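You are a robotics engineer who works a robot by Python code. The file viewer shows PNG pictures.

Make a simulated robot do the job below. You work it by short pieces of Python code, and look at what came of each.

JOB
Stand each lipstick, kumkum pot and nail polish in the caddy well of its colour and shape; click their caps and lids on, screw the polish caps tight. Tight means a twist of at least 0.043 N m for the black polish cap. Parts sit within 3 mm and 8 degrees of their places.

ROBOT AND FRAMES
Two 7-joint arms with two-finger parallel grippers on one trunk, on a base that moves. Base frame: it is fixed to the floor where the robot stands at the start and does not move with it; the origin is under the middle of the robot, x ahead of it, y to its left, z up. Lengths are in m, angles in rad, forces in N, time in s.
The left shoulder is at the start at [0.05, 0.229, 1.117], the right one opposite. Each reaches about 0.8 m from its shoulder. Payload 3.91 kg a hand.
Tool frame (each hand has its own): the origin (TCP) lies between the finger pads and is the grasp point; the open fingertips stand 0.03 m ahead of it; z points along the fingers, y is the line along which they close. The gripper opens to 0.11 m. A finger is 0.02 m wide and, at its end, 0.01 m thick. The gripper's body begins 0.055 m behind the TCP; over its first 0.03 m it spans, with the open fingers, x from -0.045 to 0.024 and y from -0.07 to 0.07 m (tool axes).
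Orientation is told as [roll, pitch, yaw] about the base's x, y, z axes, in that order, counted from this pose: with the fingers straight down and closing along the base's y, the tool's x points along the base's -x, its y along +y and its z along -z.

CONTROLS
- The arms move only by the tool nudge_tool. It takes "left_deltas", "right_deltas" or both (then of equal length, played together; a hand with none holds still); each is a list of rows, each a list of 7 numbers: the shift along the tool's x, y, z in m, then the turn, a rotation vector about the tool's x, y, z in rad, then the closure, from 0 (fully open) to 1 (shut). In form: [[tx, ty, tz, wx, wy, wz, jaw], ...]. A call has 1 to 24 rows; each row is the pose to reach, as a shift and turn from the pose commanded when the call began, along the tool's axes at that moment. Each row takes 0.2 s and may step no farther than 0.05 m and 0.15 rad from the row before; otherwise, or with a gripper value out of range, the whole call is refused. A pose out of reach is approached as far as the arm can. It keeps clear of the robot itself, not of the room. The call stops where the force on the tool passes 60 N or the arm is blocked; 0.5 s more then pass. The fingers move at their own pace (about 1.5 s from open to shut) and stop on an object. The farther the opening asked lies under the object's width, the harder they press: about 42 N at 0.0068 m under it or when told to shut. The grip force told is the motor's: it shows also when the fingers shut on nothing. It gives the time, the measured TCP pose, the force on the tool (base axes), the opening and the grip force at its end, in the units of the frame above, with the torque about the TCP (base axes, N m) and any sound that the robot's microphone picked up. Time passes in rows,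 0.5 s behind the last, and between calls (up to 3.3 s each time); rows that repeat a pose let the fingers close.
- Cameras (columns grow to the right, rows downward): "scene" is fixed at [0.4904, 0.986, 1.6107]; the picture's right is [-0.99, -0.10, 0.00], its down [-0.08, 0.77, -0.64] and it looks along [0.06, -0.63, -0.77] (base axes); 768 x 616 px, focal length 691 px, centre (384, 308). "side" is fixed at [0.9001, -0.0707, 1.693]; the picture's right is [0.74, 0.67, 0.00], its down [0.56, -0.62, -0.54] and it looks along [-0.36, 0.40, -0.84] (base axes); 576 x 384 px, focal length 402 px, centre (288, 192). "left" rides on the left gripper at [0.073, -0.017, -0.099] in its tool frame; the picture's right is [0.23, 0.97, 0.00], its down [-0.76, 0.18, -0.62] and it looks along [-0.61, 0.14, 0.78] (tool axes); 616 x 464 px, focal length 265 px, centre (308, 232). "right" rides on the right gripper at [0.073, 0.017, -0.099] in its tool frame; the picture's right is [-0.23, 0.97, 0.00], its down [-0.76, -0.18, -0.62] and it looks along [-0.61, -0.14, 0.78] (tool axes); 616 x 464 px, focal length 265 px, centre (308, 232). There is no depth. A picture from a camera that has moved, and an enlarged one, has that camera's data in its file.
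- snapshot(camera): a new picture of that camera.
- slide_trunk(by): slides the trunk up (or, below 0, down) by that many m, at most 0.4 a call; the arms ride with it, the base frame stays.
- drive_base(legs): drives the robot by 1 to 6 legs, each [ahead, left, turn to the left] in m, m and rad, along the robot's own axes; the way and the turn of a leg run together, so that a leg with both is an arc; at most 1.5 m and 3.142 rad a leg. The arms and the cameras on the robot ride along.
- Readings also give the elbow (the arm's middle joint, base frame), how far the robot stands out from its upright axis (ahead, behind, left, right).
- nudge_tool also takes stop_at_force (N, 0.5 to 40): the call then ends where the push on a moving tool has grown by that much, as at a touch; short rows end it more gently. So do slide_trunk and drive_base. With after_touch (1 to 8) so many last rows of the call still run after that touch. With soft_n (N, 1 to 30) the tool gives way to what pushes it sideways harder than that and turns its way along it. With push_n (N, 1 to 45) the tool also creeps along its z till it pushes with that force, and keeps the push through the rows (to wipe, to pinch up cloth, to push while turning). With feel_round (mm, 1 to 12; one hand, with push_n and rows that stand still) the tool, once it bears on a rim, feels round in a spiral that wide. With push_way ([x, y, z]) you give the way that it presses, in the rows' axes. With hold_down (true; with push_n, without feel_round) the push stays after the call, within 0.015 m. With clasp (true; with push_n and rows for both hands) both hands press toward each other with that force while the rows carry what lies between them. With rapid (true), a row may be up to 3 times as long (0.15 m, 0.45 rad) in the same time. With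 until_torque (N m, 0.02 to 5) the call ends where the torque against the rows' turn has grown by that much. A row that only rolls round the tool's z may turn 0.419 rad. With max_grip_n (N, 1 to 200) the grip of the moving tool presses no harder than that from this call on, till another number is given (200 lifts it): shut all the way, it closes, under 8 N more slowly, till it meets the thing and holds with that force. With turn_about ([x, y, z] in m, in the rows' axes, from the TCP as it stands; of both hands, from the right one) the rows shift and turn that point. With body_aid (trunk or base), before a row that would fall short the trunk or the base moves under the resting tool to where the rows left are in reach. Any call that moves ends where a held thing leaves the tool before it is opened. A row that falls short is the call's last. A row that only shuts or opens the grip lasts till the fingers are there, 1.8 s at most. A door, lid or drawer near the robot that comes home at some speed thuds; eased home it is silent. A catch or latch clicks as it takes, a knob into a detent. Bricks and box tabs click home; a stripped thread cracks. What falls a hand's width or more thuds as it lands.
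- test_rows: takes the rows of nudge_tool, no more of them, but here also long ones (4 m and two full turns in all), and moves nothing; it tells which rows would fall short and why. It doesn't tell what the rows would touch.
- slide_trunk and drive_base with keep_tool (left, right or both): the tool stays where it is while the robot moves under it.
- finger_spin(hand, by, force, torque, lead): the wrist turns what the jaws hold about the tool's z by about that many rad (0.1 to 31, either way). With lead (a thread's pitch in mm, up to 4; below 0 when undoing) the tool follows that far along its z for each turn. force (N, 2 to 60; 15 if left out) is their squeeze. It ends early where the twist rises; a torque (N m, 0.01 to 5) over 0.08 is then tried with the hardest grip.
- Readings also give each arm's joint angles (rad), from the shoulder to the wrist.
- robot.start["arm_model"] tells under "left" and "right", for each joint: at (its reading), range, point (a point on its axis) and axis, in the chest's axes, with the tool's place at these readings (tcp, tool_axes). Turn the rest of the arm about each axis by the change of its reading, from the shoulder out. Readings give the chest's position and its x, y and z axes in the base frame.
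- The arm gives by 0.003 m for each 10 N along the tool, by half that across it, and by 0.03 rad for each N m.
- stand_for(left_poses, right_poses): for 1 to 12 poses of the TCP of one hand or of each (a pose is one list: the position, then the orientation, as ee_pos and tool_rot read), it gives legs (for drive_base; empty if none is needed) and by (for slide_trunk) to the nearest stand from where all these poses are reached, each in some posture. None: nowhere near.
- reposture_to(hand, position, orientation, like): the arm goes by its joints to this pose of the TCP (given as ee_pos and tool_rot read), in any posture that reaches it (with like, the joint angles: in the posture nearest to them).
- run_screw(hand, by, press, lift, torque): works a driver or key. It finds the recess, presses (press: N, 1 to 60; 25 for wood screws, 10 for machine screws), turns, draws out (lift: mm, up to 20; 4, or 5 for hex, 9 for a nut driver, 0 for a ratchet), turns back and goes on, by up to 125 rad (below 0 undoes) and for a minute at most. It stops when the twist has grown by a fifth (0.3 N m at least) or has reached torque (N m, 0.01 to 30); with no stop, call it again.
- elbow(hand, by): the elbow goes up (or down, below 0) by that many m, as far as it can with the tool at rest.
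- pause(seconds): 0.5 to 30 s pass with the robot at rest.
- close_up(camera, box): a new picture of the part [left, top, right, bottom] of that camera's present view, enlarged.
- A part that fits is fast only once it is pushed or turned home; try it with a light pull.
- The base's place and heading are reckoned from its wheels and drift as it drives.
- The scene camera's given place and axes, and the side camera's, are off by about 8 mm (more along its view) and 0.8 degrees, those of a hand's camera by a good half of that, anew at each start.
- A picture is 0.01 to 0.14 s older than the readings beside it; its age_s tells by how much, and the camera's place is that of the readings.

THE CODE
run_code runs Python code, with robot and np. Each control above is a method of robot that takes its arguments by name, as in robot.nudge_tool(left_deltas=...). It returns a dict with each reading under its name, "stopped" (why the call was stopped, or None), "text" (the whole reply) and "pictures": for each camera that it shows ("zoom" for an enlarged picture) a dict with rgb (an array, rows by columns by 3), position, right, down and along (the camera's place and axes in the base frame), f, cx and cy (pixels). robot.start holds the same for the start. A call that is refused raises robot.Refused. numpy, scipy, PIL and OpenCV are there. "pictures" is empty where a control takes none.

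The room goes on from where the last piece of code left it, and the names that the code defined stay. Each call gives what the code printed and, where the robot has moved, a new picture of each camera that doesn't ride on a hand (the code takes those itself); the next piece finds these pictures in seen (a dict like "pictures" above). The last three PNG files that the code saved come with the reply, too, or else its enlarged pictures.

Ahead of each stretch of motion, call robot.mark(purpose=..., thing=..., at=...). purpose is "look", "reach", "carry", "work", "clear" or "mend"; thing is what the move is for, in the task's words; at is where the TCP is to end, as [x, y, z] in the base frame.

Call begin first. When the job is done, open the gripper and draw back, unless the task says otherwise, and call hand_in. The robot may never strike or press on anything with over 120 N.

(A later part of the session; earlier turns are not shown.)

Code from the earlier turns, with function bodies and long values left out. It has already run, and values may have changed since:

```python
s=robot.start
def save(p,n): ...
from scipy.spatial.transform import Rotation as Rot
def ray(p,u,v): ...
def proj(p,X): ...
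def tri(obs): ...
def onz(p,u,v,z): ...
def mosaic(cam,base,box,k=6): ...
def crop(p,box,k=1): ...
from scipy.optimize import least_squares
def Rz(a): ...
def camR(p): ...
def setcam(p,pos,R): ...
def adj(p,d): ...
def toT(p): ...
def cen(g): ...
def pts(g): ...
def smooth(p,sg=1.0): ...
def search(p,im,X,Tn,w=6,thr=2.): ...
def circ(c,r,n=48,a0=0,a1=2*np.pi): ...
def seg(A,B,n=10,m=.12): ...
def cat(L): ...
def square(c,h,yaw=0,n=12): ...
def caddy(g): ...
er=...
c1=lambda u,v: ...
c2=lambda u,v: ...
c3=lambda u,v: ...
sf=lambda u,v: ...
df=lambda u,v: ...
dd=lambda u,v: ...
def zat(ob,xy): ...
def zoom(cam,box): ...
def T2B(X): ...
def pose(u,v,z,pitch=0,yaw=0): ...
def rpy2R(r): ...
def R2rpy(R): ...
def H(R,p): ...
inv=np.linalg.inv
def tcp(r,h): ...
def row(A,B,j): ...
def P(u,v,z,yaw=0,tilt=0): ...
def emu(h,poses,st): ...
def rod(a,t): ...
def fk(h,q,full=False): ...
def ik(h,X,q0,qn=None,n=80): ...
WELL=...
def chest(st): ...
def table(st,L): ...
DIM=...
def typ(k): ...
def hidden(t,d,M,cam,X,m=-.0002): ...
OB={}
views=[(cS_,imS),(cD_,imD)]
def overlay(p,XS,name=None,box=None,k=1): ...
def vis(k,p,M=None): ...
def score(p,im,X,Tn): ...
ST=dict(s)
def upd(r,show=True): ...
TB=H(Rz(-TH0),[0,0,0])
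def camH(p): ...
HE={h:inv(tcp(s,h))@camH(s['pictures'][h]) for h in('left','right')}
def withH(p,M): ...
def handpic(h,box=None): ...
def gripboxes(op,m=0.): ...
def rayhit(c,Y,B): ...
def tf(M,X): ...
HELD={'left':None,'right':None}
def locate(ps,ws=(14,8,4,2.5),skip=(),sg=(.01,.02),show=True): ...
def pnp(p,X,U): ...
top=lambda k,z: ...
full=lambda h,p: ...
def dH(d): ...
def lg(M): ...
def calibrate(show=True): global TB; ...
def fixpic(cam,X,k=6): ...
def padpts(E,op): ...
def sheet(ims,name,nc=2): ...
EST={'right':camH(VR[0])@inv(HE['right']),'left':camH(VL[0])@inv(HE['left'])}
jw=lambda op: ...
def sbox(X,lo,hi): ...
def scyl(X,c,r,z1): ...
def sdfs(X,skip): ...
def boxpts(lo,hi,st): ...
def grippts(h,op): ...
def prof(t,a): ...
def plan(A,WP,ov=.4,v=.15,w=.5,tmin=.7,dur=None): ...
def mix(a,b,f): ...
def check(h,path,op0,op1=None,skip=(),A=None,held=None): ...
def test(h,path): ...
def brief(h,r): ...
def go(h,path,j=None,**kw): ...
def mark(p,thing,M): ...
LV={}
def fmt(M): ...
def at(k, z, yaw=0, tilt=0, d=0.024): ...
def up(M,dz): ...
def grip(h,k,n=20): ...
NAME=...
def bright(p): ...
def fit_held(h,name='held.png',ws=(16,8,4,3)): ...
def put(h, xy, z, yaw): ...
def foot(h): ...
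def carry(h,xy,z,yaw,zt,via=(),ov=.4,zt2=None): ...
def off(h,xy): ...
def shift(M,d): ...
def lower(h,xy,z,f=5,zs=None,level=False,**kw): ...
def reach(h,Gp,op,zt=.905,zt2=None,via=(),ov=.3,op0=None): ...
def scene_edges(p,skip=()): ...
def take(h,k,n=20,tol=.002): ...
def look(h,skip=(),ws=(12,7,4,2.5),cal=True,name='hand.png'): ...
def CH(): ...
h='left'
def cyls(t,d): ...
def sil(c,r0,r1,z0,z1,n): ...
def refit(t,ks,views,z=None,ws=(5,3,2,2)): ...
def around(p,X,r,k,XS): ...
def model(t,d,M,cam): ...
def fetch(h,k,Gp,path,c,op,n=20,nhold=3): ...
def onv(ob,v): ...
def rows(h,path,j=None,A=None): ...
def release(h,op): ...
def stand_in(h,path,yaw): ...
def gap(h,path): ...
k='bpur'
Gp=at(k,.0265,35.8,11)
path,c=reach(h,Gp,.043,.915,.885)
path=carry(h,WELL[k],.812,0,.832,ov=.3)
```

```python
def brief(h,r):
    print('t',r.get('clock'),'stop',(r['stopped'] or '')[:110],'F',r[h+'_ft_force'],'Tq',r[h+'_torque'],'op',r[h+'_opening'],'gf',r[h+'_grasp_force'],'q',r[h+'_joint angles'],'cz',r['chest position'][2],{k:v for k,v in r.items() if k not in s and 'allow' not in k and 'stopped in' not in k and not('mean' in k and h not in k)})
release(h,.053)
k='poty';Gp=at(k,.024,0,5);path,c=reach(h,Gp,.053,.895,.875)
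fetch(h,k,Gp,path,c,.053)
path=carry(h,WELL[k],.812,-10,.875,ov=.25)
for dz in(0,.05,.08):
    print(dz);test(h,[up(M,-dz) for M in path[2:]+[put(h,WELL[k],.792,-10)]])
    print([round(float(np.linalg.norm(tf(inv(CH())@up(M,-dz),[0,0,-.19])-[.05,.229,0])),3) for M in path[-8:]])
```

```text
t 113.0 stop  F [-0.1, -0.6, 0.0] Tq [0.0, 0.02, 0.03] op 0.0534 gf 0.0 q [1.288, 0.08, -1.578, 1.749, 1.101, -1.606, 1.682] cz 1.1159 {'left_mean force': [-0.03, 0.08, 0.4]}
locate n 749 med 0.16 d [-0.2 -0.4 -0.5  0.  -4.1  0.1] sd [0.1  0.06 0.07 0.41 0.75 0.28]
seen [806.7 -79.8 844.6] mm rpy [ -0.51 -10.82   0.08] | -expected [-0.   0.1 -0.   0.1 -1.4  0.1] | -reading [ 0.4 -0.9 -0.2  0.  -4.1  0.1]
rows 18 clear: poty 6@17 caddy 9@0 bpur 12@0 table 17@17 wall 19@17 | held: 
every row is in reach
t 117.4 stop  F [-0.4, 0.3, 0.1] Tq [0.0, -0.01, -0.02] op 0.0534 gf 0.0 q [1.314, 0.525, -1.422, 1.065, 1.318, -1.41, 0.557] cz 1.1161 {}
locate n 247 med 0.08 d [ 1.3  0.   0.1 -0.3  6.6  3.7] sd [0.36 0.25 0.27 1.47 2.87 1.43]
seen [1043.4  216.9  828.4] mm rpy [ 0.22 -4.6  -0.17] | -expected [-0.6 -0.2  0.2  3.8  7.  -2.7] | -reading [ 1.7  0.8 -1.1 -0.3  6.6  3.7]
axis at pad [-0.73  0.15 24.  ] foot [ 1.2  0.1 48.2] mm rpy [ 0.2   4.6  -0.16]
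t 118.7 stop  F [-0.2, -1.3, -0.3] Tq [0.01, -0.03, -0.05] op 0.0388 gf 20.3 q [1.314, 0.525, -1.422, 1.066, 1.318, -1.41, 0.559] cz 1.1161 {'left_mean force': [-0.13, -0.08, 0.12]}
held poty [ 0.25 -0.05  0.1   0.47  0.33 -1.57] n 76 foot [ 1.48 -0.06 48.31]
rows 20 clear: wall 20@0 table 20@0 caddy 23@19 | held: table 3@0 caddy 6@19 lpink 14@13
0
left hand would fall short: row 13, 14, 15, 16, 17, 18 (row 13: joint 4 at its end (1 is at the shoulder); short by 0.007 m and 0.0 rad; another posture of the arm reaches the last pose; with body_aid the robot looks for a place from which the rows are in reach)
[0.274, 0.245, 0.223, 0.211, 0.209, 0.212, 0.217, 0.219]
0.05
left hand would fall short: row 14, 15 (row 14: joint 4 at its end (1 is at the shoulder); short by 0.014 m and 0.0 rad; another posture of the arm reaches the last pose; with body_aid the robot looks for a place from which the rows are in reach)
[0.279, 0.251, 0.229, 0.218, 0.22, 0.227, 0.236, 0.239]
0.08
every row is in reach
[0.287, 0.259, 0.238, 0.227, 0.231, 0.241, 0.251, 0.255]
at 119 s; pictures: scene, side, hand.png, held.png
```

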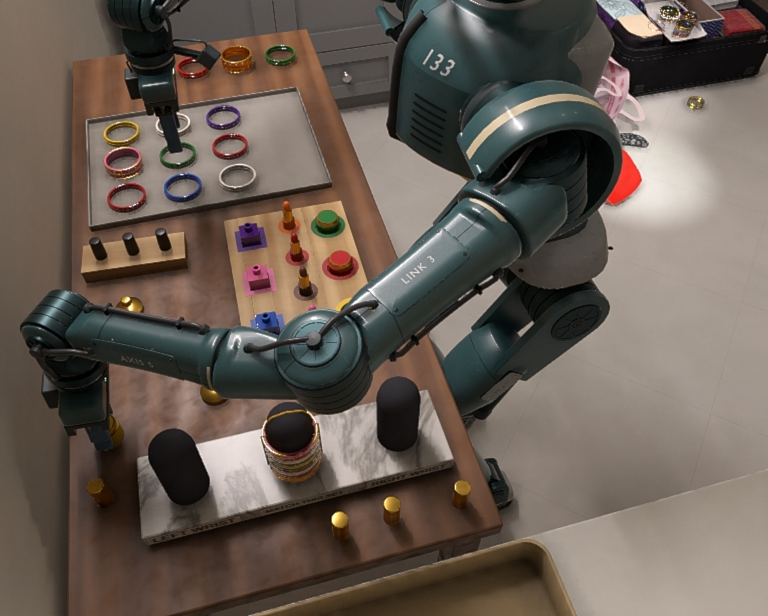

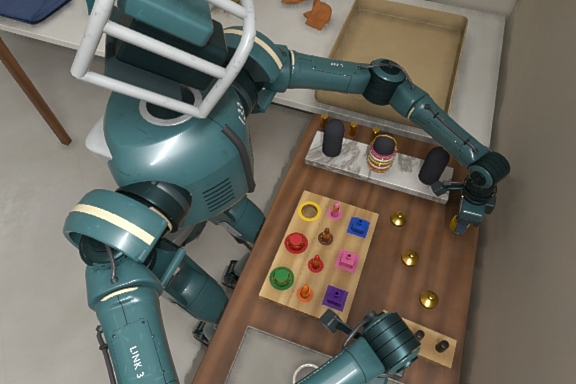

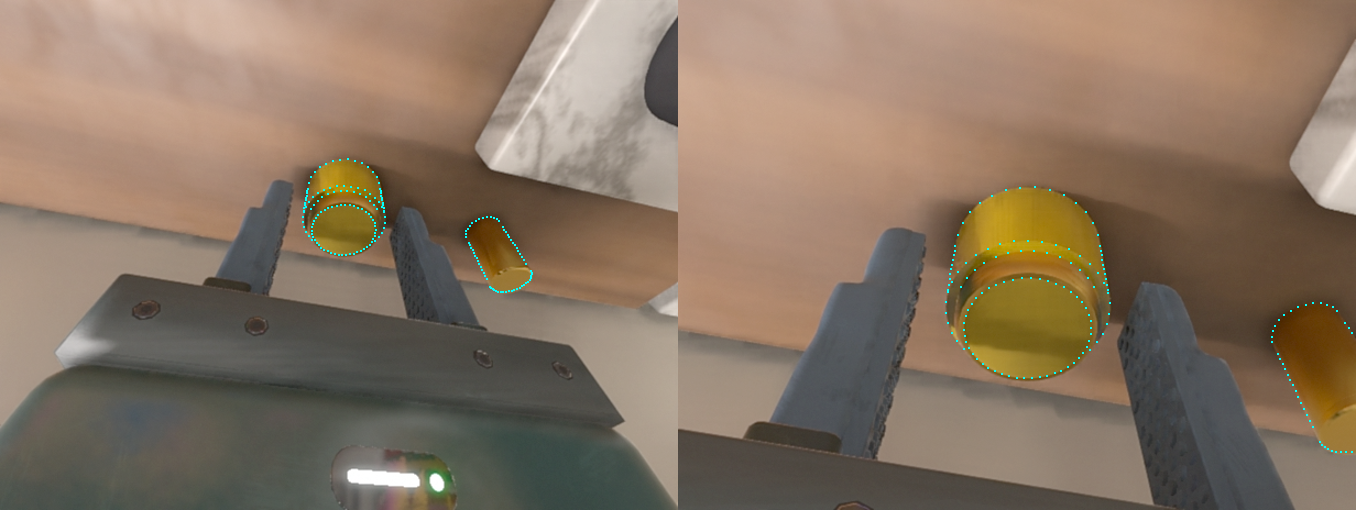

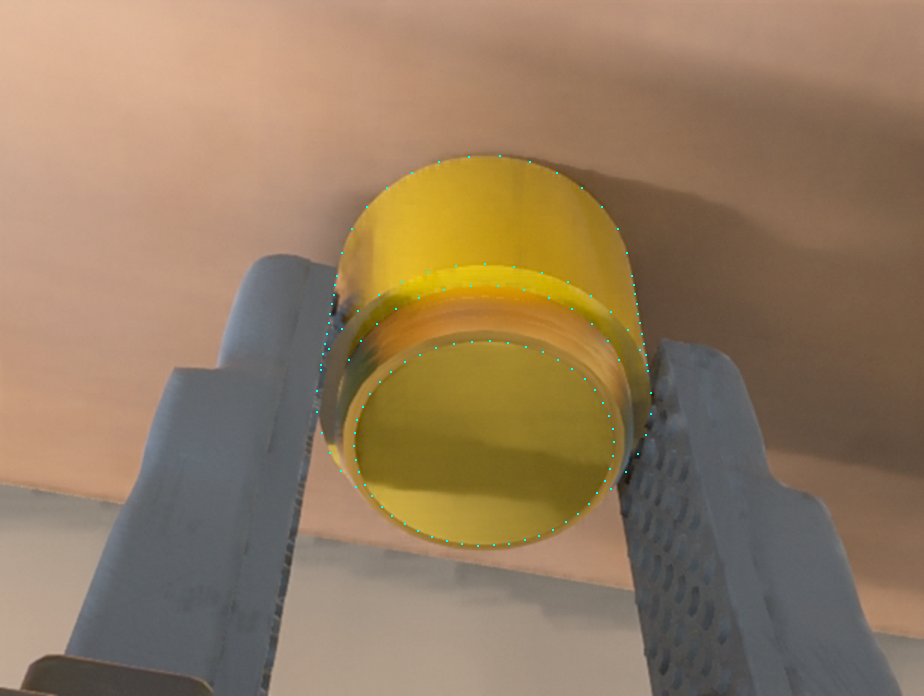

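```python
mark('carry',NAME[k],put(h,WELL[k],.792,0))
r=upd(robot.slide_trunk(by=0.095),False);brief(h,r)
for hh in EST:EST[hh]=TB@tcp(ST,hh)
look('right',name=None);look(h,name=None);fit_held(h,name=None,ws=(8,4,3))
B=put(h,WELL[k],.812,-5)
path=plan(EST[h],[up(B,.063),B],ov=.4);c=check(h,path,.039)
assert c>.01
stand_in(h,path,-5)
```

```text
t 121.4 stop the arm was blocked (the scanner: something stands in the trunk's way); the commanded pose is now the measured F [0.1, 0.8, -0.7] Tq [0.04, 0.01, 0.01] op 0.0388 gf 20.2 q [1.326, 0.525, -1.443, 1.065, 1.335, -1.401, 0.559] cz 1.1942 {'stops so far': 1}
locate n 296 med 0.09 d [ 1.  -0.   2.6 -6.   1.1  0. ] sd [0.81 0.52 0.75 1.84 2.45 1.08]
seen [ 896.8 -223.2 1030.1] mm rpy [-0.17  0.36 -0.62] | -expected [ 0.8 -0.6  2.6 -6.   1.1  0. ] | -reading [ 0.8 -0.6  2.6 -6.   1.1  0. ]
locate n 115 med 0.07 d [ 0.8  0.9 -1.7  0.4 -0.2  2.4] sd [0.43 0.71 0.39 1.95 1.93 1.36]
seen [1043.2  216.9  907.3] mm rpy [ 0.31 -4.93 -0.14] | -expected [ 0.8  1.1 -1.6  0.4 -0.2  2.4] | -reading [ 0.8  1.1 -1.6  0.4 -0.2  2.4]
held poty [-0.08 -0.04  0.13  0.24 -0.5  -0.89] n 78 foot [ 1.38 -0.11 48.44]
rows 15 clear: wall 23@0 caddy 24@14 lpink 29@8 | held: caddy 6@14 lpink 10@8
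every row is in reach
t 124.8 stop  F [0.3, -0.9, -0.4] Tq [0.03, 0.01, -0.03] op 0.0388 gf 20.3 q [1.019, 0.719, -1.693, 2.41, 0.853, -1.58, 1.656] cz 1.1949 {'stops so far': 1}
held poty [ 0.06  0.01  0.07  0.22  3.89 -0.74] n 80 foot [ 1.53 -0.1  48.51]
locate n 549 med 0.16 d [ 0.8 -0.3  0.6 -0.9  1.4  1.5] sd [0.13 0.11 0.12 0.53 0.88 0.33]
seen [681.6 110.7 861.8] mm rpy [ 0.29 -4.56 -4.88] | -expected [ 1.5 -0.3  1.4  0.4  0.5  2.5] | -reading [-0.2 -0.2 -0.4 -0.9  1.4  1.5]
foot off mm [ 1.33 -0.2 ] z 0.8133 lean deg [ 0.25 -0.03] yaw -4.52
t 127.0 stop stopped in row 7 (left hand): the force on the tool changed by as much as was asked; the commanded pose now li F [-0.7, 0.1, -0.1] Tq [0.0, -0.03, 0.02] op 0.0388 gf 20.3 q [0.991, 0.721, -1.744, 2.37, 0.789, -1.529, 1.648] cz 1.1966 {'stops so far': 1}
locate n 292 med 0.17 d [-0.1  0.8 -0.4  0.6  1.5  1.2] sd [0.12 0.1  0.13 0.48 0.97 0.4 ]
seen [679.6 111.8 841.2] mm rpy [ 0.38 -4.55 -4.9 ] | -expected [-0.2  0.9 -0.5  0.6  1.5  1.2] | -reading [-0.2  0.9 -0.5  0.6  1.5  1.2]
foot off mm [-0.71  0.96] z 0.7927 lean deg [ 0.25 -0.11] yaw -4.54
at 127 s; pictures: scene, side, hand.png
```

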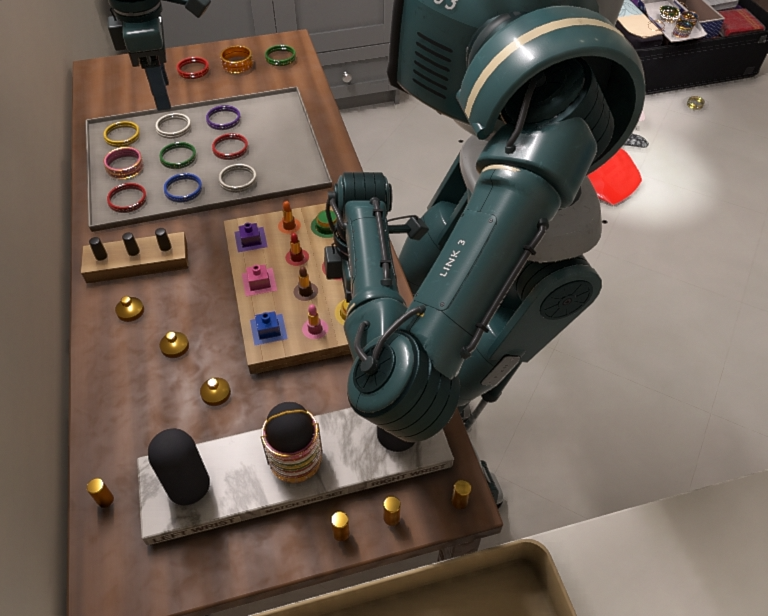

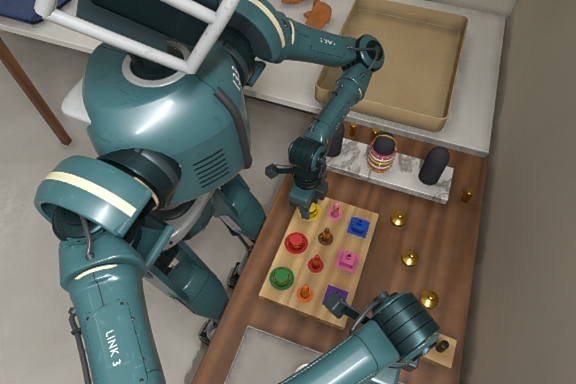

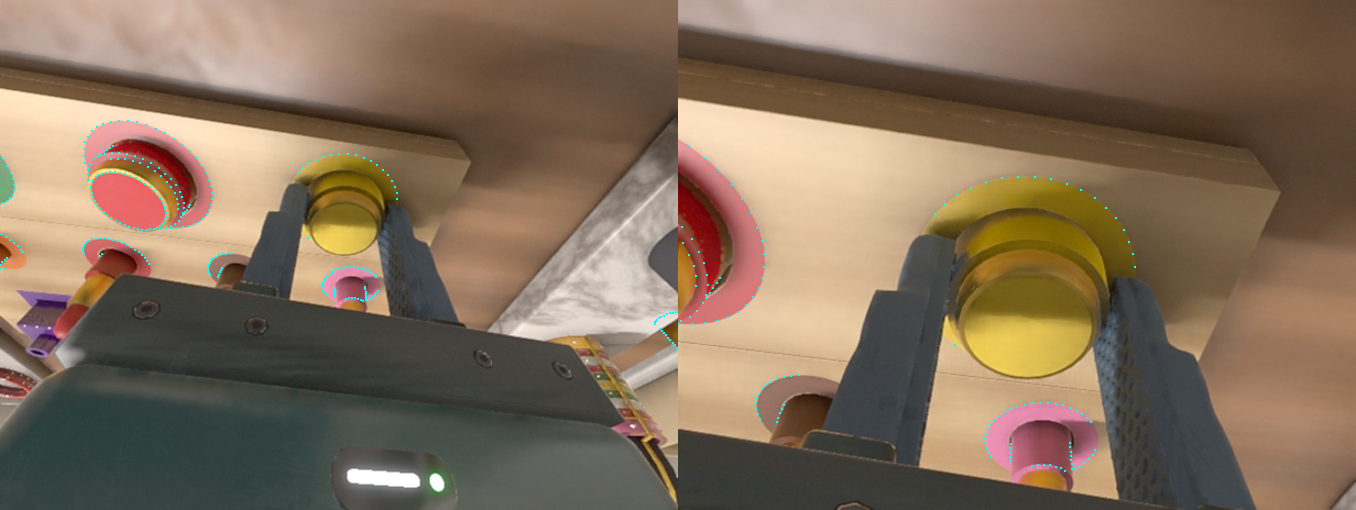

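```python
release(h,.051)
refit('g',['g1','g2','g3','g4'],views,.7800,ws=(3,2,2))
calibrate()
for hh in LV:EST[hh]=camH(LV[hh][0])@inv(HE[hh])
for y,t_,z in((15,5,.03),(20,6,.03),(25,8,.03),(20,6,.032),(15,4,.032)):
    print(y,t_,z,end=' ');M=at('g4',z,y,t_);check(h,[M],.033,A=up(M,.05))
for kk in('g3','g2','g1'):
  for y in(-90,-70,-50,0):
    print(kk,y,end=' ');M=at(kk,.029,y);check(h,[M],.033,A=up(M,.05))
k='g4';Gp=at(k,.031,18,6);path,c=reach(h,Gp,.033,.915,.93,via=[P(.98,.2,.93,12,6)],ov=(.3,.7,.35));test(h,path)
path,c=reach(h,Gp,.033,.915,.975,ov=(.3,.35));test(h,path)
```

```text
t 127.5 stop  F [-0.1, 0.4, -0.3] Tq [0.0, -0.01, -0.01] op 0.0508 gf 0.0 q [0.991, 0.721, -1.744, 2.37, 0.789, -1.529, 1.648] cz 1.1966 {'left_mean force': [-0.1, 0.02, 0.17], 'stops so far': 1}
locate n 454 med 0.15 d [-0.1  0.3 -0.5 -0.4  0.1  2.4] sd [0.11 0.09 0.11 0.51 0.88 0.36]
seen [679.5 111.8 840.9] mm rpy [ 0.32 -4.63 -4.83] | -expected [-0.1  0.  -0.2 -1.  -1.3  1.2] | -reading [-0.2  0.9 -0.8 -0.4  0.1  2.4]
g [10.2077 39.7209] 0.185413435382519
   g1 [619.2531 422.589  780.    ]
   g2 [707.9992 421.5553 780.    ]
   g3 [772.8875 424.589  780.    ]
   g4 [1051.7877  307.6824  780.    ]
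cal [  0.3  -3.4  -1.3  -1.5  -1.9  -4.9  -0.9  -4.8  -2.4   5.1  -2.2  -4.9   1.1  -1.2   0.3  -0.4   0.7  -4.9   6.8   2.4 -17.8   7.9   2.8 -18.3] rms 0.96
15 5 0.03 rows 1 clear: g4 6@0 wall 9@0 post3 15@0 table 23@0 marble 29@0 | held: 
20 6 0.03 rows 1 clear: g4 6@0 wall 9@0 post3 22@0 table 23@0 marble 27@0 | held: 
25 8 0.03 rows 1 clear: g4 6@0 wall 10@0 table 23@0 post3 24@0 marble 25@0 | held: 
20 6 0.032 rows 1 clear: g4 6@0 wall 9@0 post3 23@0 table 25@0 marble 27@0 | held: 
15 4 0.032 rows 1 clear: g4 6@0 wall 7@0 post3 17@0 table 25@0 marble 29@0 | held: 
g3 -90 rows 1 clear: g3 6@0 post2 20@0 g2 21@0 table 23@0 | held: 
g3 -70 rows 1 clear: g3 6@0 g2 19@0 table 23@0 post2 24@0 marble 24@0 | held: 
g3 -50 rows 1 clear: g3 6@0 marble 18@0 post2 20@0 g2 23@0 table 23@0 | held: 
g3 0 rows 1 clear: post2 -5@0 g3 6@0 marble 16@0 table 23@0 | held: 
g2 -90 rows 1 clear: g2 6@0 g3 21@0 table 23@0 post1 29@0 | held: 
g2 -70 rows 1 clear: g2 6@0 g3 19@0 marble 21@0 table 23@0 | held: 
g2 -50 rows 1 clear: g2 6@0 post1 9@0 marble 15@0 g3 23@0 table 23@0 | held: 
g2 0 rows 1 clear: post1 4@0 g2 6@0 marble 13@0 table 23@0 | held: 
g1 -90 rows 1 clear: g1 6@0 table 23@0 | held: 
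g1 -70 rows 1 clear: g1 6@0 table 23@0 marble 27@0 | held: 
g1 -50 rows 1 clear: g1 6@0 marble 18@0 table 23@0 | held: 
g1 0 rows 1 clear: g1 6@0 marble 14@0 post1 15@0 table 23@0 | held: 
rows 19 clear: poty 5@0 g4 6@18 caddy 7@0 wall 10@18 post3 20@18 table 24@18 | held: 
every row is in reach
rows 21 clear: poty 5@0 g4 6@19 caddy 7@0 wall 10@17 post3 20@20 table 24@20 | held: 
every row is in reach
at 128 s; pictures: scene, side, 294_zoom.png, 295_zoom.png
```

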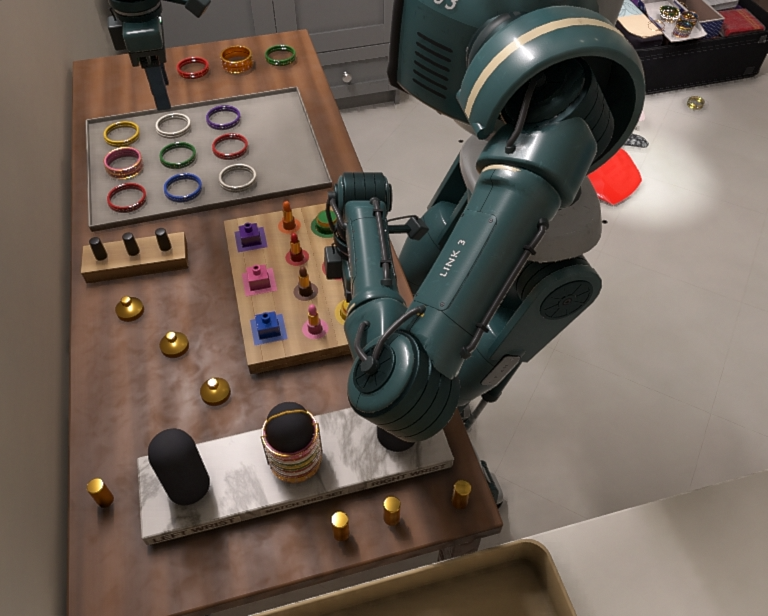

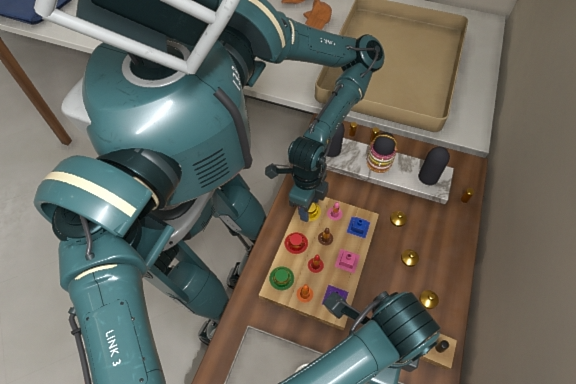

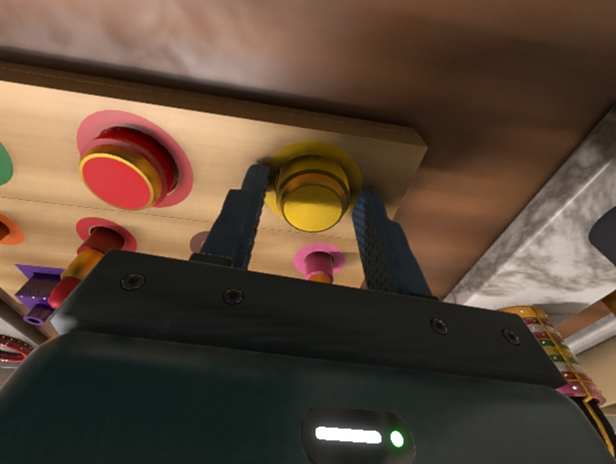

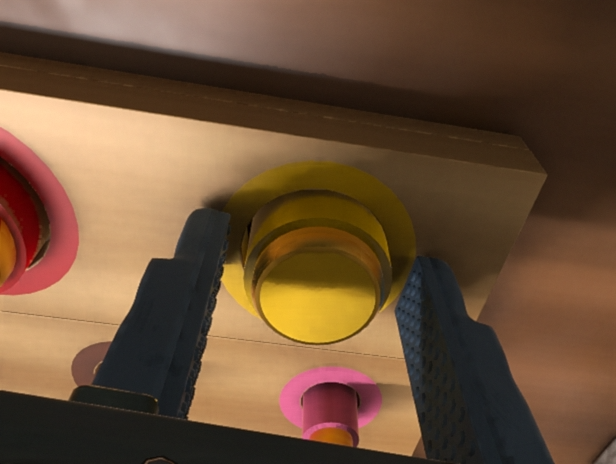

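```python
k='g4';Gp=at(k,.030,21,7.5);path,c=reach(h,Gp,.033,.915,.92,via=[P(.98,.2,.925,15,7)],ov=(.3,.7,.35))
fetch(h,k,Gp,path,c,.033,n=35,nhold=5)
tg='lor';ZH=OB[tg][2,3]+.071
path=carry(h,OB[tg][:2,3],ZH,-20,.86,via=[P(1.0,.19,.935,12,7.5)],ov=(.35,.8,.4),zt2=.885);test(h,path+[put(h,OB[tg][:2,3],.82,-20)]);gap(h,path)
```

```text
rows 19 clear: poty 5@0 g4 6@17 caddy 7@0 wall 12@16 table 23@18 post3 23@18 | held: 
every row is in reach
Traceback (most recent call last):
  File "code50", line 3, in <module>
    fetch(h,k,Gp,path,c,.033,n=35,nhold=5)
    ~~~~~^^^^^^^^^^^^^^^^^^^^^^^^^^^^^^^^^
  File "code33", line 5, in fetch
    mark('reach',NAME[k],Gp);r=go(h,path,js);assert not r['stopped'];take(h,k,n,.0025)
                               ~~^^^^^^^^^^^
  File "code18", line 76, in go
    R=rows(h,path,j);r=upd(robot.nudge_tool(**{h+'_deltas':R},**kw),False);JAW[h]=R[-1][6]
                           ~~~~~~~~~~~~~~~~^^^^^^^^^^^^^^^^^^^^^^^^
Refused: row 12 steps farther than a row can; nothing moved
at 128 s; pictures: scene, side
```

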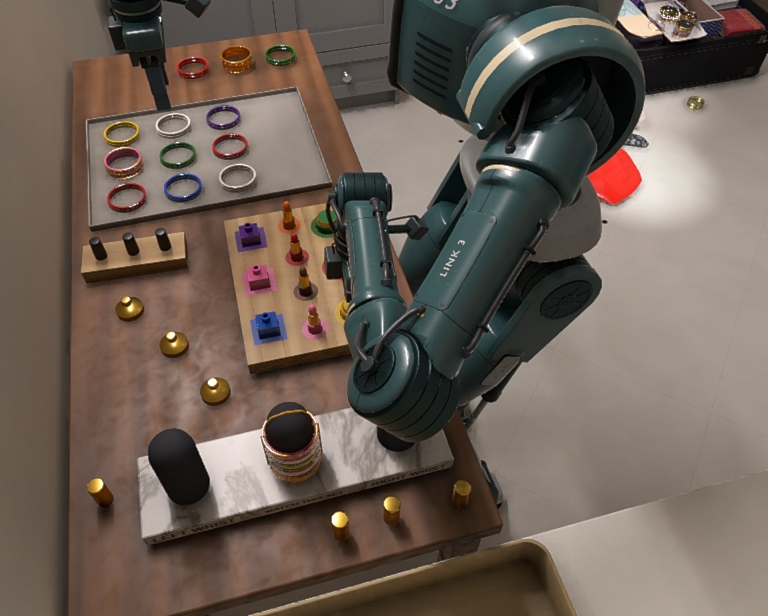

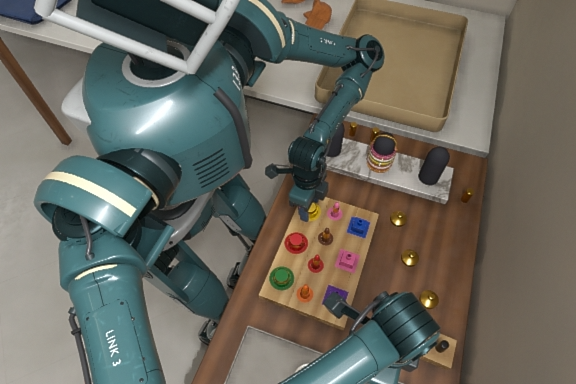

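```python
def plan(A,WP,ov=.4,v=.15,w=.5,tmin=.7,dur=None):
    Ps=[A]+list(WP);segs=[];t=0;pT=None
    for i,(a,b) in enumerate(zip(Ps[:-1],Ps[1:])):
        dp=b[:3,3]-a[:3,3];dr=Rot.from_matrix(b[:3,:3]@a[:3,:3].T).as_rotvec();L=np.linalg.norm(dp)
        T=max(tmin,.55+L/(v*1.35),.55+np.linalg.norm(dr)/(w*1.35))
        if dur and dur[i]:T=dur[i]
        if pT:t-=(ov[i-1] if hasattr(ov,'__len__') else ov)*min(T,pT)
        segs.append((t,T,dp,dr));t+=T;pT=T
    def ev(tt):
        M=A.copy()
        for t0,T,dp,dr in segs:
            f=prof((tt-t0)/T,min(.5,.7/T));M[:3,3]+=dp*f;M[:3,:3]=Rot.from_rotvec(dr*f).as_matrix()@M[:3,:3]
        return M
    ts=np.linspace(0,t,200);Ms=[ev(x) for x in ts];d=np.array([lg(inv(a)@b) for a,b in zip(Ms[:-1],Ms[1:])])
    tau=np.r_[0,np.cumsum(np.maximum(ts[1],np.maximum(np.linalg.norm(d[:,:3],axis=1)/.225,np.linalg.norm(d[:,3:],axis=1)/.7)))]
    n=int(np.ceil(tau[-1]/.2-1e-6))
    return [ev(x) for x in np.interp(np.linspace(0,tau[-1],n+1)[1:],tau,ts)]
path,c=reach(h,Gp,.033,.915,.92,via=[P(.98,.2,.925,15,7)],ov=(.3,.55,.35))
fetch(h,k,Gp,path,c,.033,n=35,nhold=5)
tg='lor';ZH=OB[tg][2,3]+.071
path=carry(h,OB[tg][:2,3],ZH,-20,.86,via=[P(1.0,.19,.935,12,7.5)],ov=(.35,.55,.4),zt2=.885);test(h,path+[put(h,OB[tg][:2,3],.82,-20)]);gap(h,path)
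```

```text
rows 20 clear: poty 5@0 g4 6@19 caddy 7@0 wall 12@17 table 23@19 post3 23@19 | held: 
every row is in reach
t 131.9 stop  F [0.0, 0.7, 0.4] Tq [0.01, 0.02, 0.03] op 0.0328 gf 0.0 q [1.18, 0.576, -1.396, 0.88, 1.258, -1.232, 0.71] cz 1.1965 {'stops so far': 1}
locate n 87 med 0.06 d [ 0.6  0.8 -1.2  0.4 -0.2  0. ] sd [0.36 0.36 0.35 2.02 1.94 2.  ]
seen [1049.6  306.7  831.9] mm rpy [-0.1  -7.25 20.62] | -expected [ 0.7  0.2 -1.9 -3.1  3.4 -6.9] | -reading [ 0.5  1.5 -0.4  0.4 -0.2  0. ]
axis at pad [ 0.66  0.16 24.  ] foot [ 4.2  0.2 51.8] mm rpy [ 2.47  6.82 20.76]
t 132.9 stop  F [0.3, -0.6, 0.8] Tq [0.0, -0.02, 0.0] op 0.0194 gf 32.7 q [1.18, 0.576, -1.396, 0.881, 1.258, -1.232, 0.71] cz 1.1965 {'left_mean force': [-0.15, -0.35, 0.12], 'stops so far': 1}
held g4 [-0.21 -0.07 -0.03 -0.16  7.35  0.9 ] n 29 foot [ 4.19 -0.06 51.74]
rows 21 clear: wall 11@0 post3 23@0 table 23@0 lor 25@20 marble 30@0 | held: table 3@0 lor 5@20
every row is in reach
gap to other hand 76, forearm 150 mm
at 133 s; pictures: scene, side, hand.png, held.png
```

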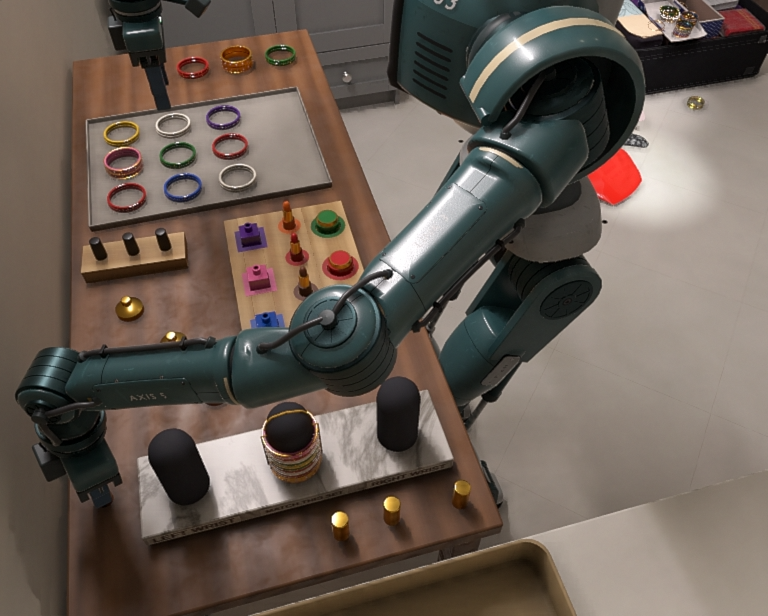

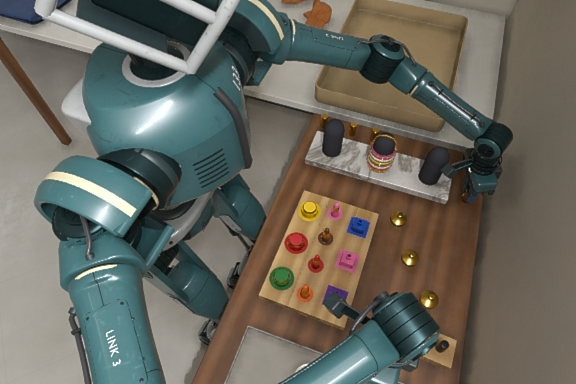

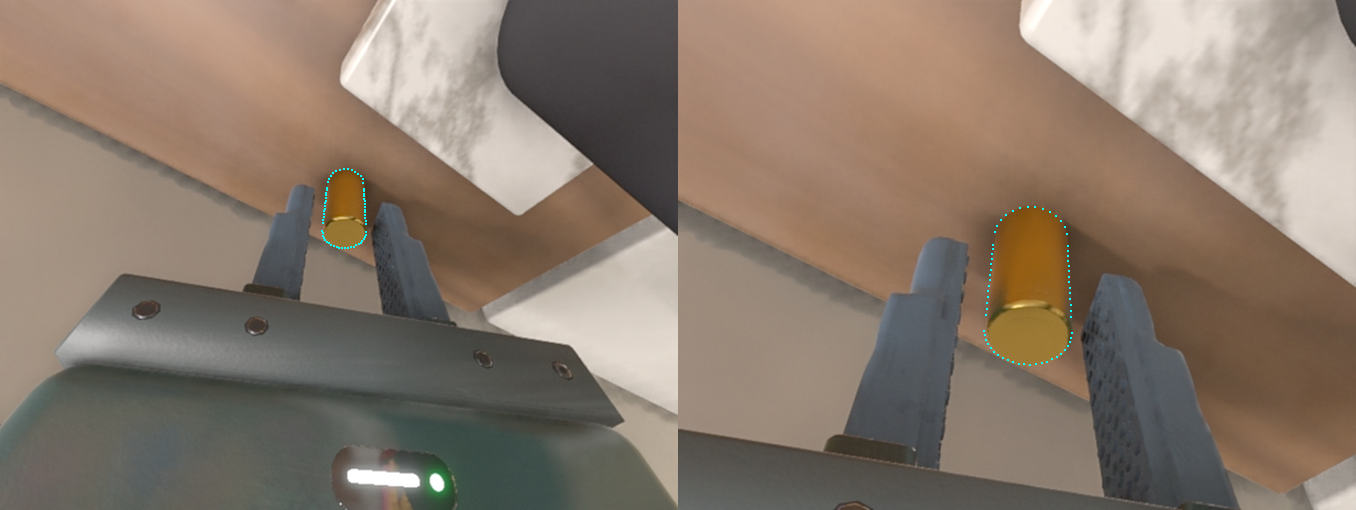

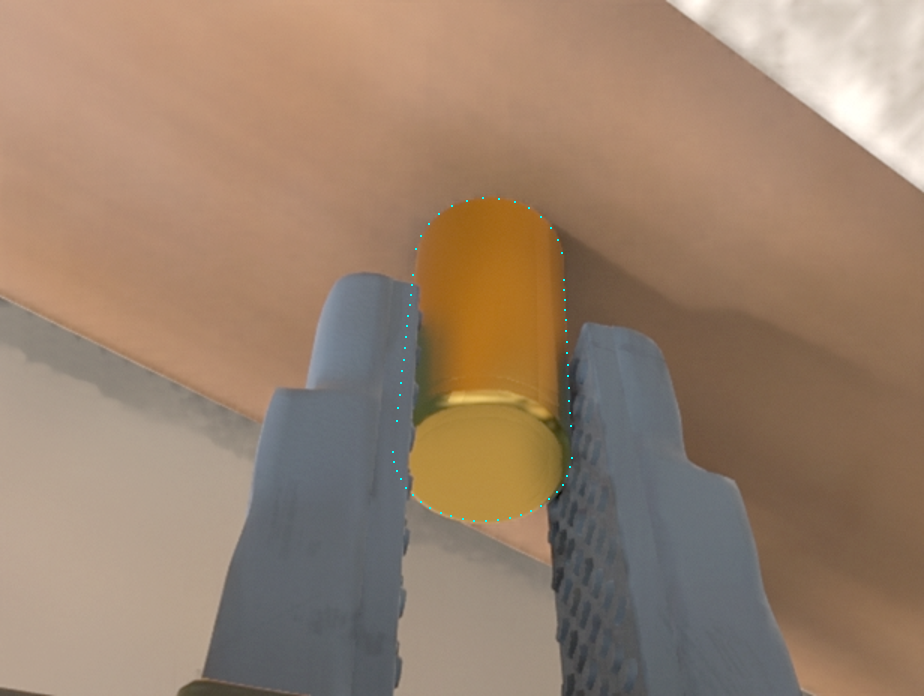

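```python
def fit_obj(h,k,name=None,free=(.002,.002,.0001),ws=(8,4,3),store=True,M0=None):
    t=typ(k);d=DIM[t];M0=OB[k] if M0 is None else M0;C=EST[h]@HE[h]
    u,v=proj(withH(s['pictures'][h],C),M0[:3,3]+[0,0,.035])
    p=bright(withH(handpic(h,[u-77,max(0,v-58),u+77,max(0,v-58)+116]),C));im=smooth(p,1.2);x=np.zeros(3);cam=p['position']
    for w in ws:
        M=shift(M0,x);X,Tn=model(t,d,M,cam);e=search(p,im,X,Tn,w,1.5)
        ok=~hidden(t,d,M,cam,X)&~rayhit(HE[h][:3,3],tf(inv(EST[h]),X),gripboxes(ST[h+'_opening'],.0005))&(X[:,2]>.808)
        if HELD[h]:tt=typ(HELD[h][0]);ok&=~hidden(tt,DIM[tt],foot(h),cam,X,.0005)
        e=(e[0],e[1],e[2]&ok)
        o=least_squares(lambda x:np.r_[er(p,model(t,d,shift(M0,x),cam)[0],e)*.5,x/np.array(free)],x,x_scale=.001,loss='soft_l1',f_scale=.5);x=o.x
    print('fit',k,(x*1000).round(2),'n',e[2].sum())
    if store:OB[k]=shift(M0,x)
    XS=[model(t,d,shift(M0,x),cam)[0][ok]]+([vis(HELD[h][0],p,foot(h))] if HELD[h] else [])
    return overlay(p,XS)
def fixview(h,k,ov=True):
    ims=[]
    for cam,r in(('scene',170),('side',100)):
        X=OB[k][:3,3]+[0,0,.055];p=bright(fixpic(cam,X))
        ims.append(around(p,X,r,232/r,([vis(k,p)]+([vis(HELD[h][0],p,foot(h))] if HELD[h] else [])) if ov else []))
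    return ims
def bring(h,path,tg,zend):
    k=HELD[h][0];B=path[-1].copy();B[2,3]+=zend-(B@HELD[h][1])[2,3]
    assert test(h,path+[B])
    mark('carry',NAME[k],B);r=go(h,path);assert not r['stopped']
    fit_held(h,name=None,ws=(8,4,3));look(h,name=None,skip=[tg])
    sheet([fit_obj(h,tg)]+fixview(h,tg),'over.png',3);off(h,OB[tg][:2,3])
ZC=OB[tg][2,3]+DIM['l'][1]
bring(h,path,tg,ZC);print(ZC)
```

```text
every row is in reach
t 137.8 stop  F [-0.3, -0.7, -0.5] Tq [0.02, -0.02, -0.01] op 0.0194 gf 33.3 q [1.232, 0.024, -1.606, 1.848, 1.096, -1.614, 1.491] cz 1.1976 {'stops so far': 1}
held g4 [-0.03  0.   -0.02 -0.13  5.13  0.76] n 36 foot [ 4.31 -0.05 51.7 ]
locate n 967 med 0.15 d [ 0.4 -0.4  0.4 -7.6  0.3  0.9] sd [0.14 0.13 0.12 0.57 0.73 0.26]
seen [743.4 -97.3 915.6] mm rpy [ -0.32  -7.93 -19.73] | -expected [ 1.  -2.9 -0.  -4.8 -3.   4. ] | -reading [-0.2  0.9  0.9 -7.6  0.3  0.9]
fit lor [0.02 0.31 0.01] n 70
foot off mm [ 1.07 -3.41] z 0.8638 lean deg [0.1  0.16] yaw -40.46
0.8234014272183456
at 138 s; pictures: scene, side, over.png
```

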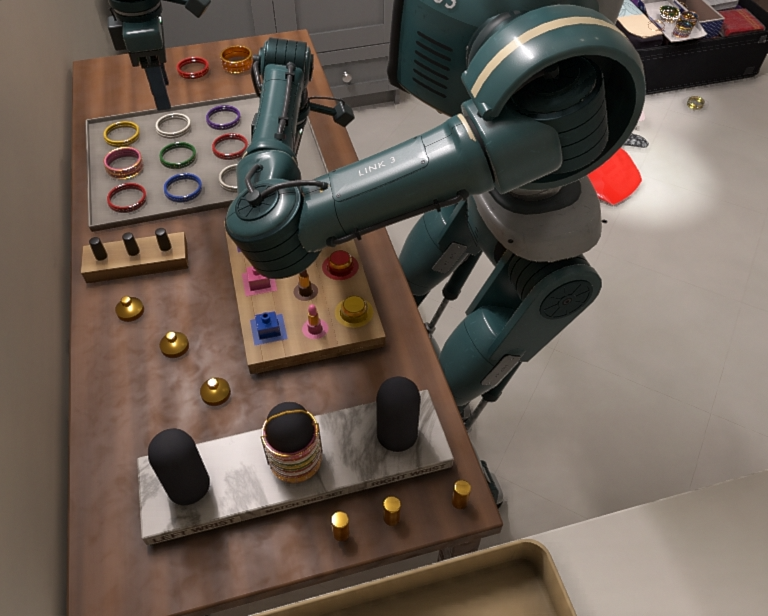

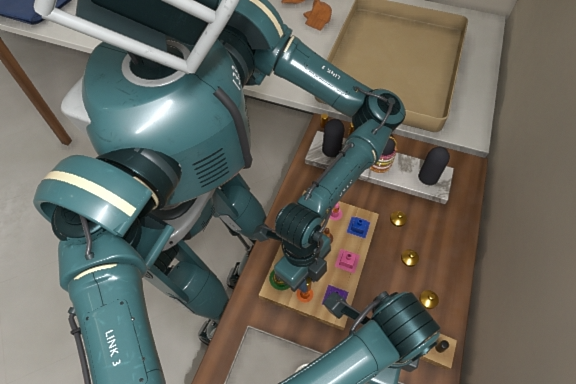

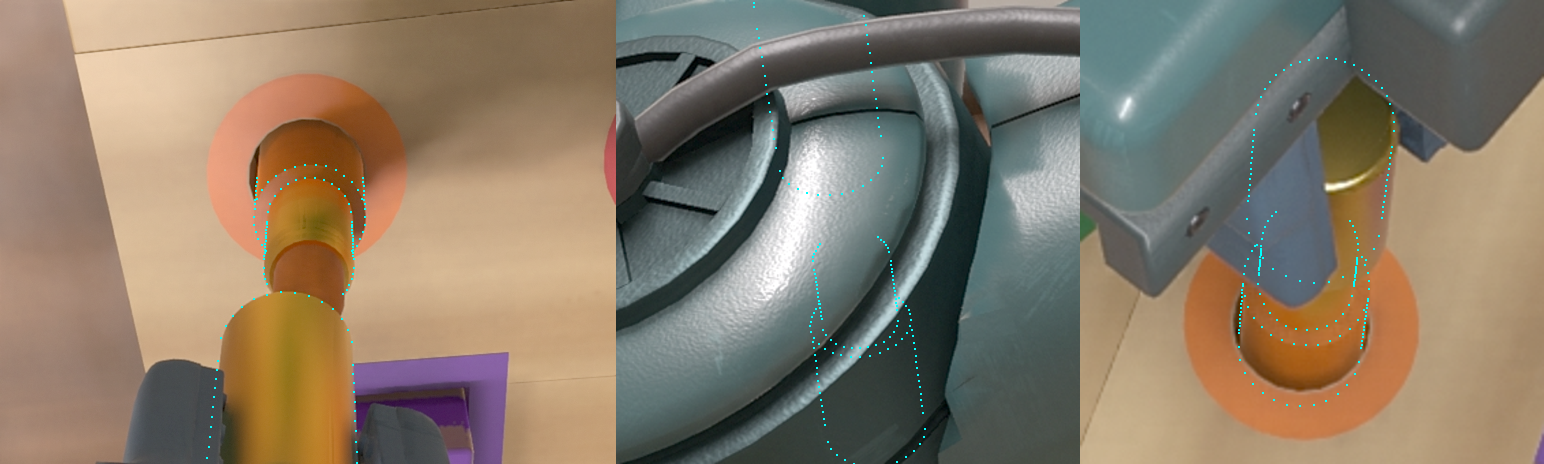

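```python
look(h,skip=[tg],cal=False);fit_held(h,ws=(6,4,3));off(h,OB[tg][:2,3])
X=foot(h)[:3,3]+[0,0,.015];p=bright(fixpic('side',X))
sheet([around(p,X,70,5,[vis(k,p,foot(h)),padpts(EST[h],.0194+.0014)]),around(p,X,70,5,[])],'o1.png')
```

```text
locate n 948 med 0.14 d [-0.1  1.1  0.4 -7.7  0.2  0.9] sd [0.14 0.13 0.12 0.58 0.74 0.26]
seen [743.4 -97.3 915.6] mm rpy [ -0.32  -7.94 -19.72] | -expected [-0.   0.   0.  -0.1 -0.1  0. ] | -reading [-0.3  0.9  0.9 -7.7  0.2  0.9]
held g4 [-0.02  0.02 -0.02  0.09  3.17 -0.61] n 35 foot [ 4.38 -0.04 51.67]
foot off mm [ 1.   -3.36] z 0.8639 lean deg [0.27 0.12] yaw -40.43
at 138 s; pictures: hand.png, held.png, o1.png
```

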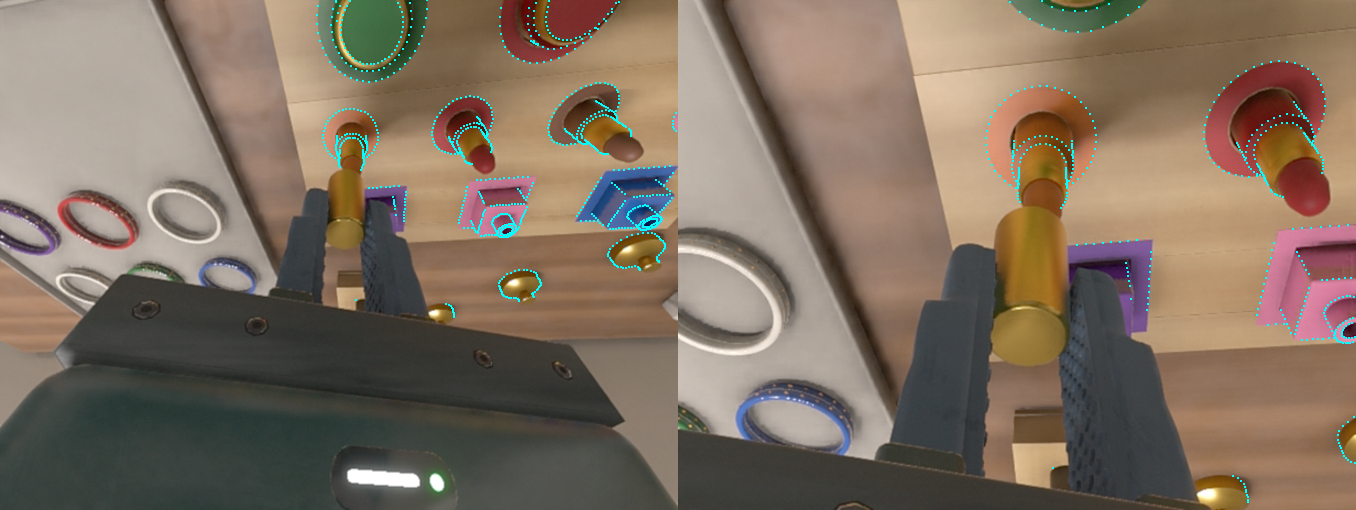

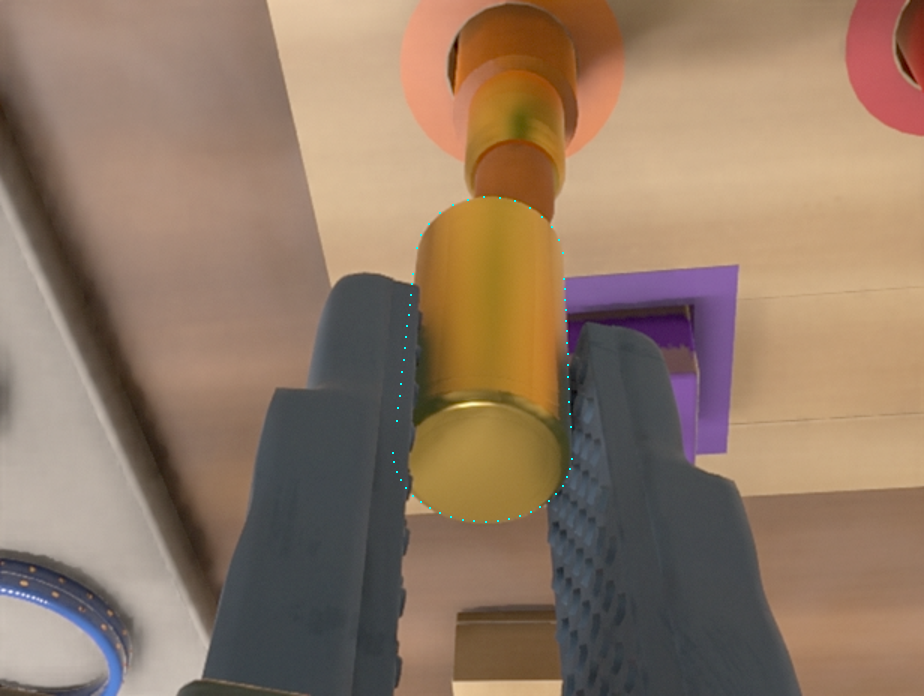

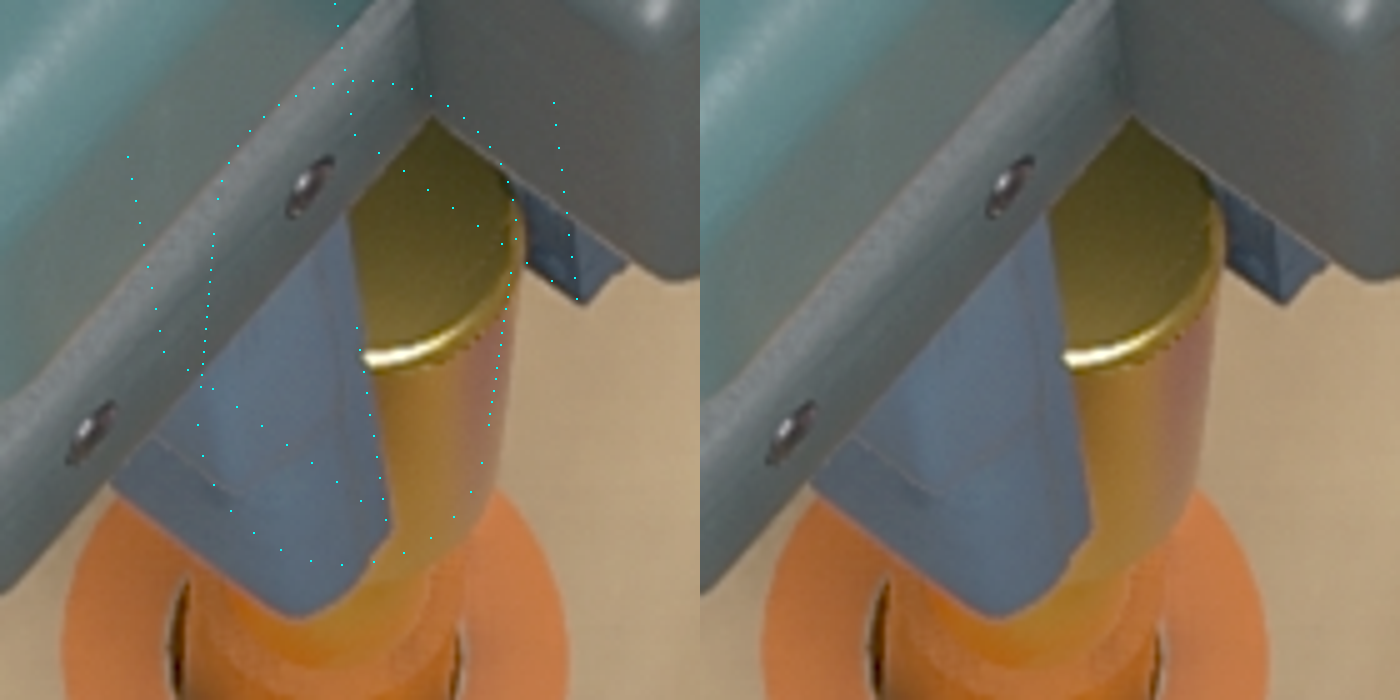

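```python
def armhide(cam,X):
    hid=np.zeros(len(X),bool);cam=np.array(cam)
    for hh in('left','right'):
        ps=tf(CH(),fk(hh,np.array(ST[hh+'_joint angles']),True)[1])
        C=np.r_[seg(ps[1],ps[3],15,0)[0],seg(ps[3],ps[5],15,0)[0],seg(ps[5],tf(EST[hh],[0,0,-.12]),4,0)[0]];R=np.r_[[.065]*19,[.05]*15]
        d=X-cam;d/=np.linalg.norm(d,axis=1)[:,None]
        hid|=(np.linalg.norm(np.cross(d[:,None],(C-cam)[None]),axis=2)<R).any(1)
        y=-.017 if hh=='left' else .017;Ei=inv(EST[hh])
        hid|=rayhit(tf(Ei,cam),tf(Ei,X),np.r_[gripboxes(ST[hh+'_opening']+.001,.0005),[[[-.047,-.022,-.11],[-.024,.022,-.058]],[[.06,y-.025,-.135],[.11,y+.025,-.085]],[[-.026,-.07,-.11],[.026,.07,-.07]]]])
    return hid
def fit_held2(h,name='held.png'):
    k,M0=HELD[h];t=typ(k);d=DIM[t];E=EST[h];X0=(E@M0)[:3,3]+[0,0,.018]
    ps=[bright(withH(handpic(h,[205,110,411,265]),E@HE[h]))]+[bright(fixpic(c,X0)) for c in('scene','side')];ims=[smooth(p,1.1) for p in ps]
    c=H(np.eye(3),[0,0,.024]);mk=lambda x:E@c@dH(x)@inv(c)@M0;x=np.zeros(6);sg=np.array([.001,.0005,.001,.003,.01,.02])
    for w in(6,4,3,2):
        M=mk(x);EE=[]
        for i,(p,im) in enumerate(zip(ps,ims)):
            cam=p['position'];X,Tn=model(t,d,M,cam);e=search(p,im,X,Tn,w,1.5);ok=e[2]&~hidden(t,d,M,cam,X)
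            ok&=~(armhide(cam,X) if i else rayhit(HE[h][:3,3],tf(inv(E),X),gripboxes(ST[h+'_opening']+.001)));EE.append((e[0],e[1],ok))
        o=least_squares(lambda x:np.concatenate([er(p,model(t,d,mk(x),p['position'])[0],e)*wt for p,e,wt in zip(ps,EE,(.4,.6,.8))]+[x/sg]),x,x_scale=.001,loss='soft_l1',f_scale=.5);x=o.x
    HELD[h]=(k,inv(E)@mk(x));print('held2',k,(x*1000).round(2),'n',[int(e[2].sum()) for e in EE],'foot',(HELD[h][1][:3,3]*1000).round(2))
    XS=[[model(t,d,mk(x),p['position'])[0][e[2]]] for p,e in zip(ps,EE)]
    if name:sheet([overlay(ps[0],XS[0]),around(ps[1],X0,150,232/150,XS[1]),around(ps[2],X0,90,232/90,XS[2])],name,3)
fit_held2(h);off(h,OB[tg][:2,3])
```

```text
held2 g4 [-0.66  0.26  0.81  0.14 -1.37 -0.76] n [27, 0, 9] foot [ 3.68  0.22 52.48]
foot off mm [ 1.85 -3.39] z 0.8632 lean deg [0.2  0.16] yaw -40.39
at 138 s; pictures: held.png
```

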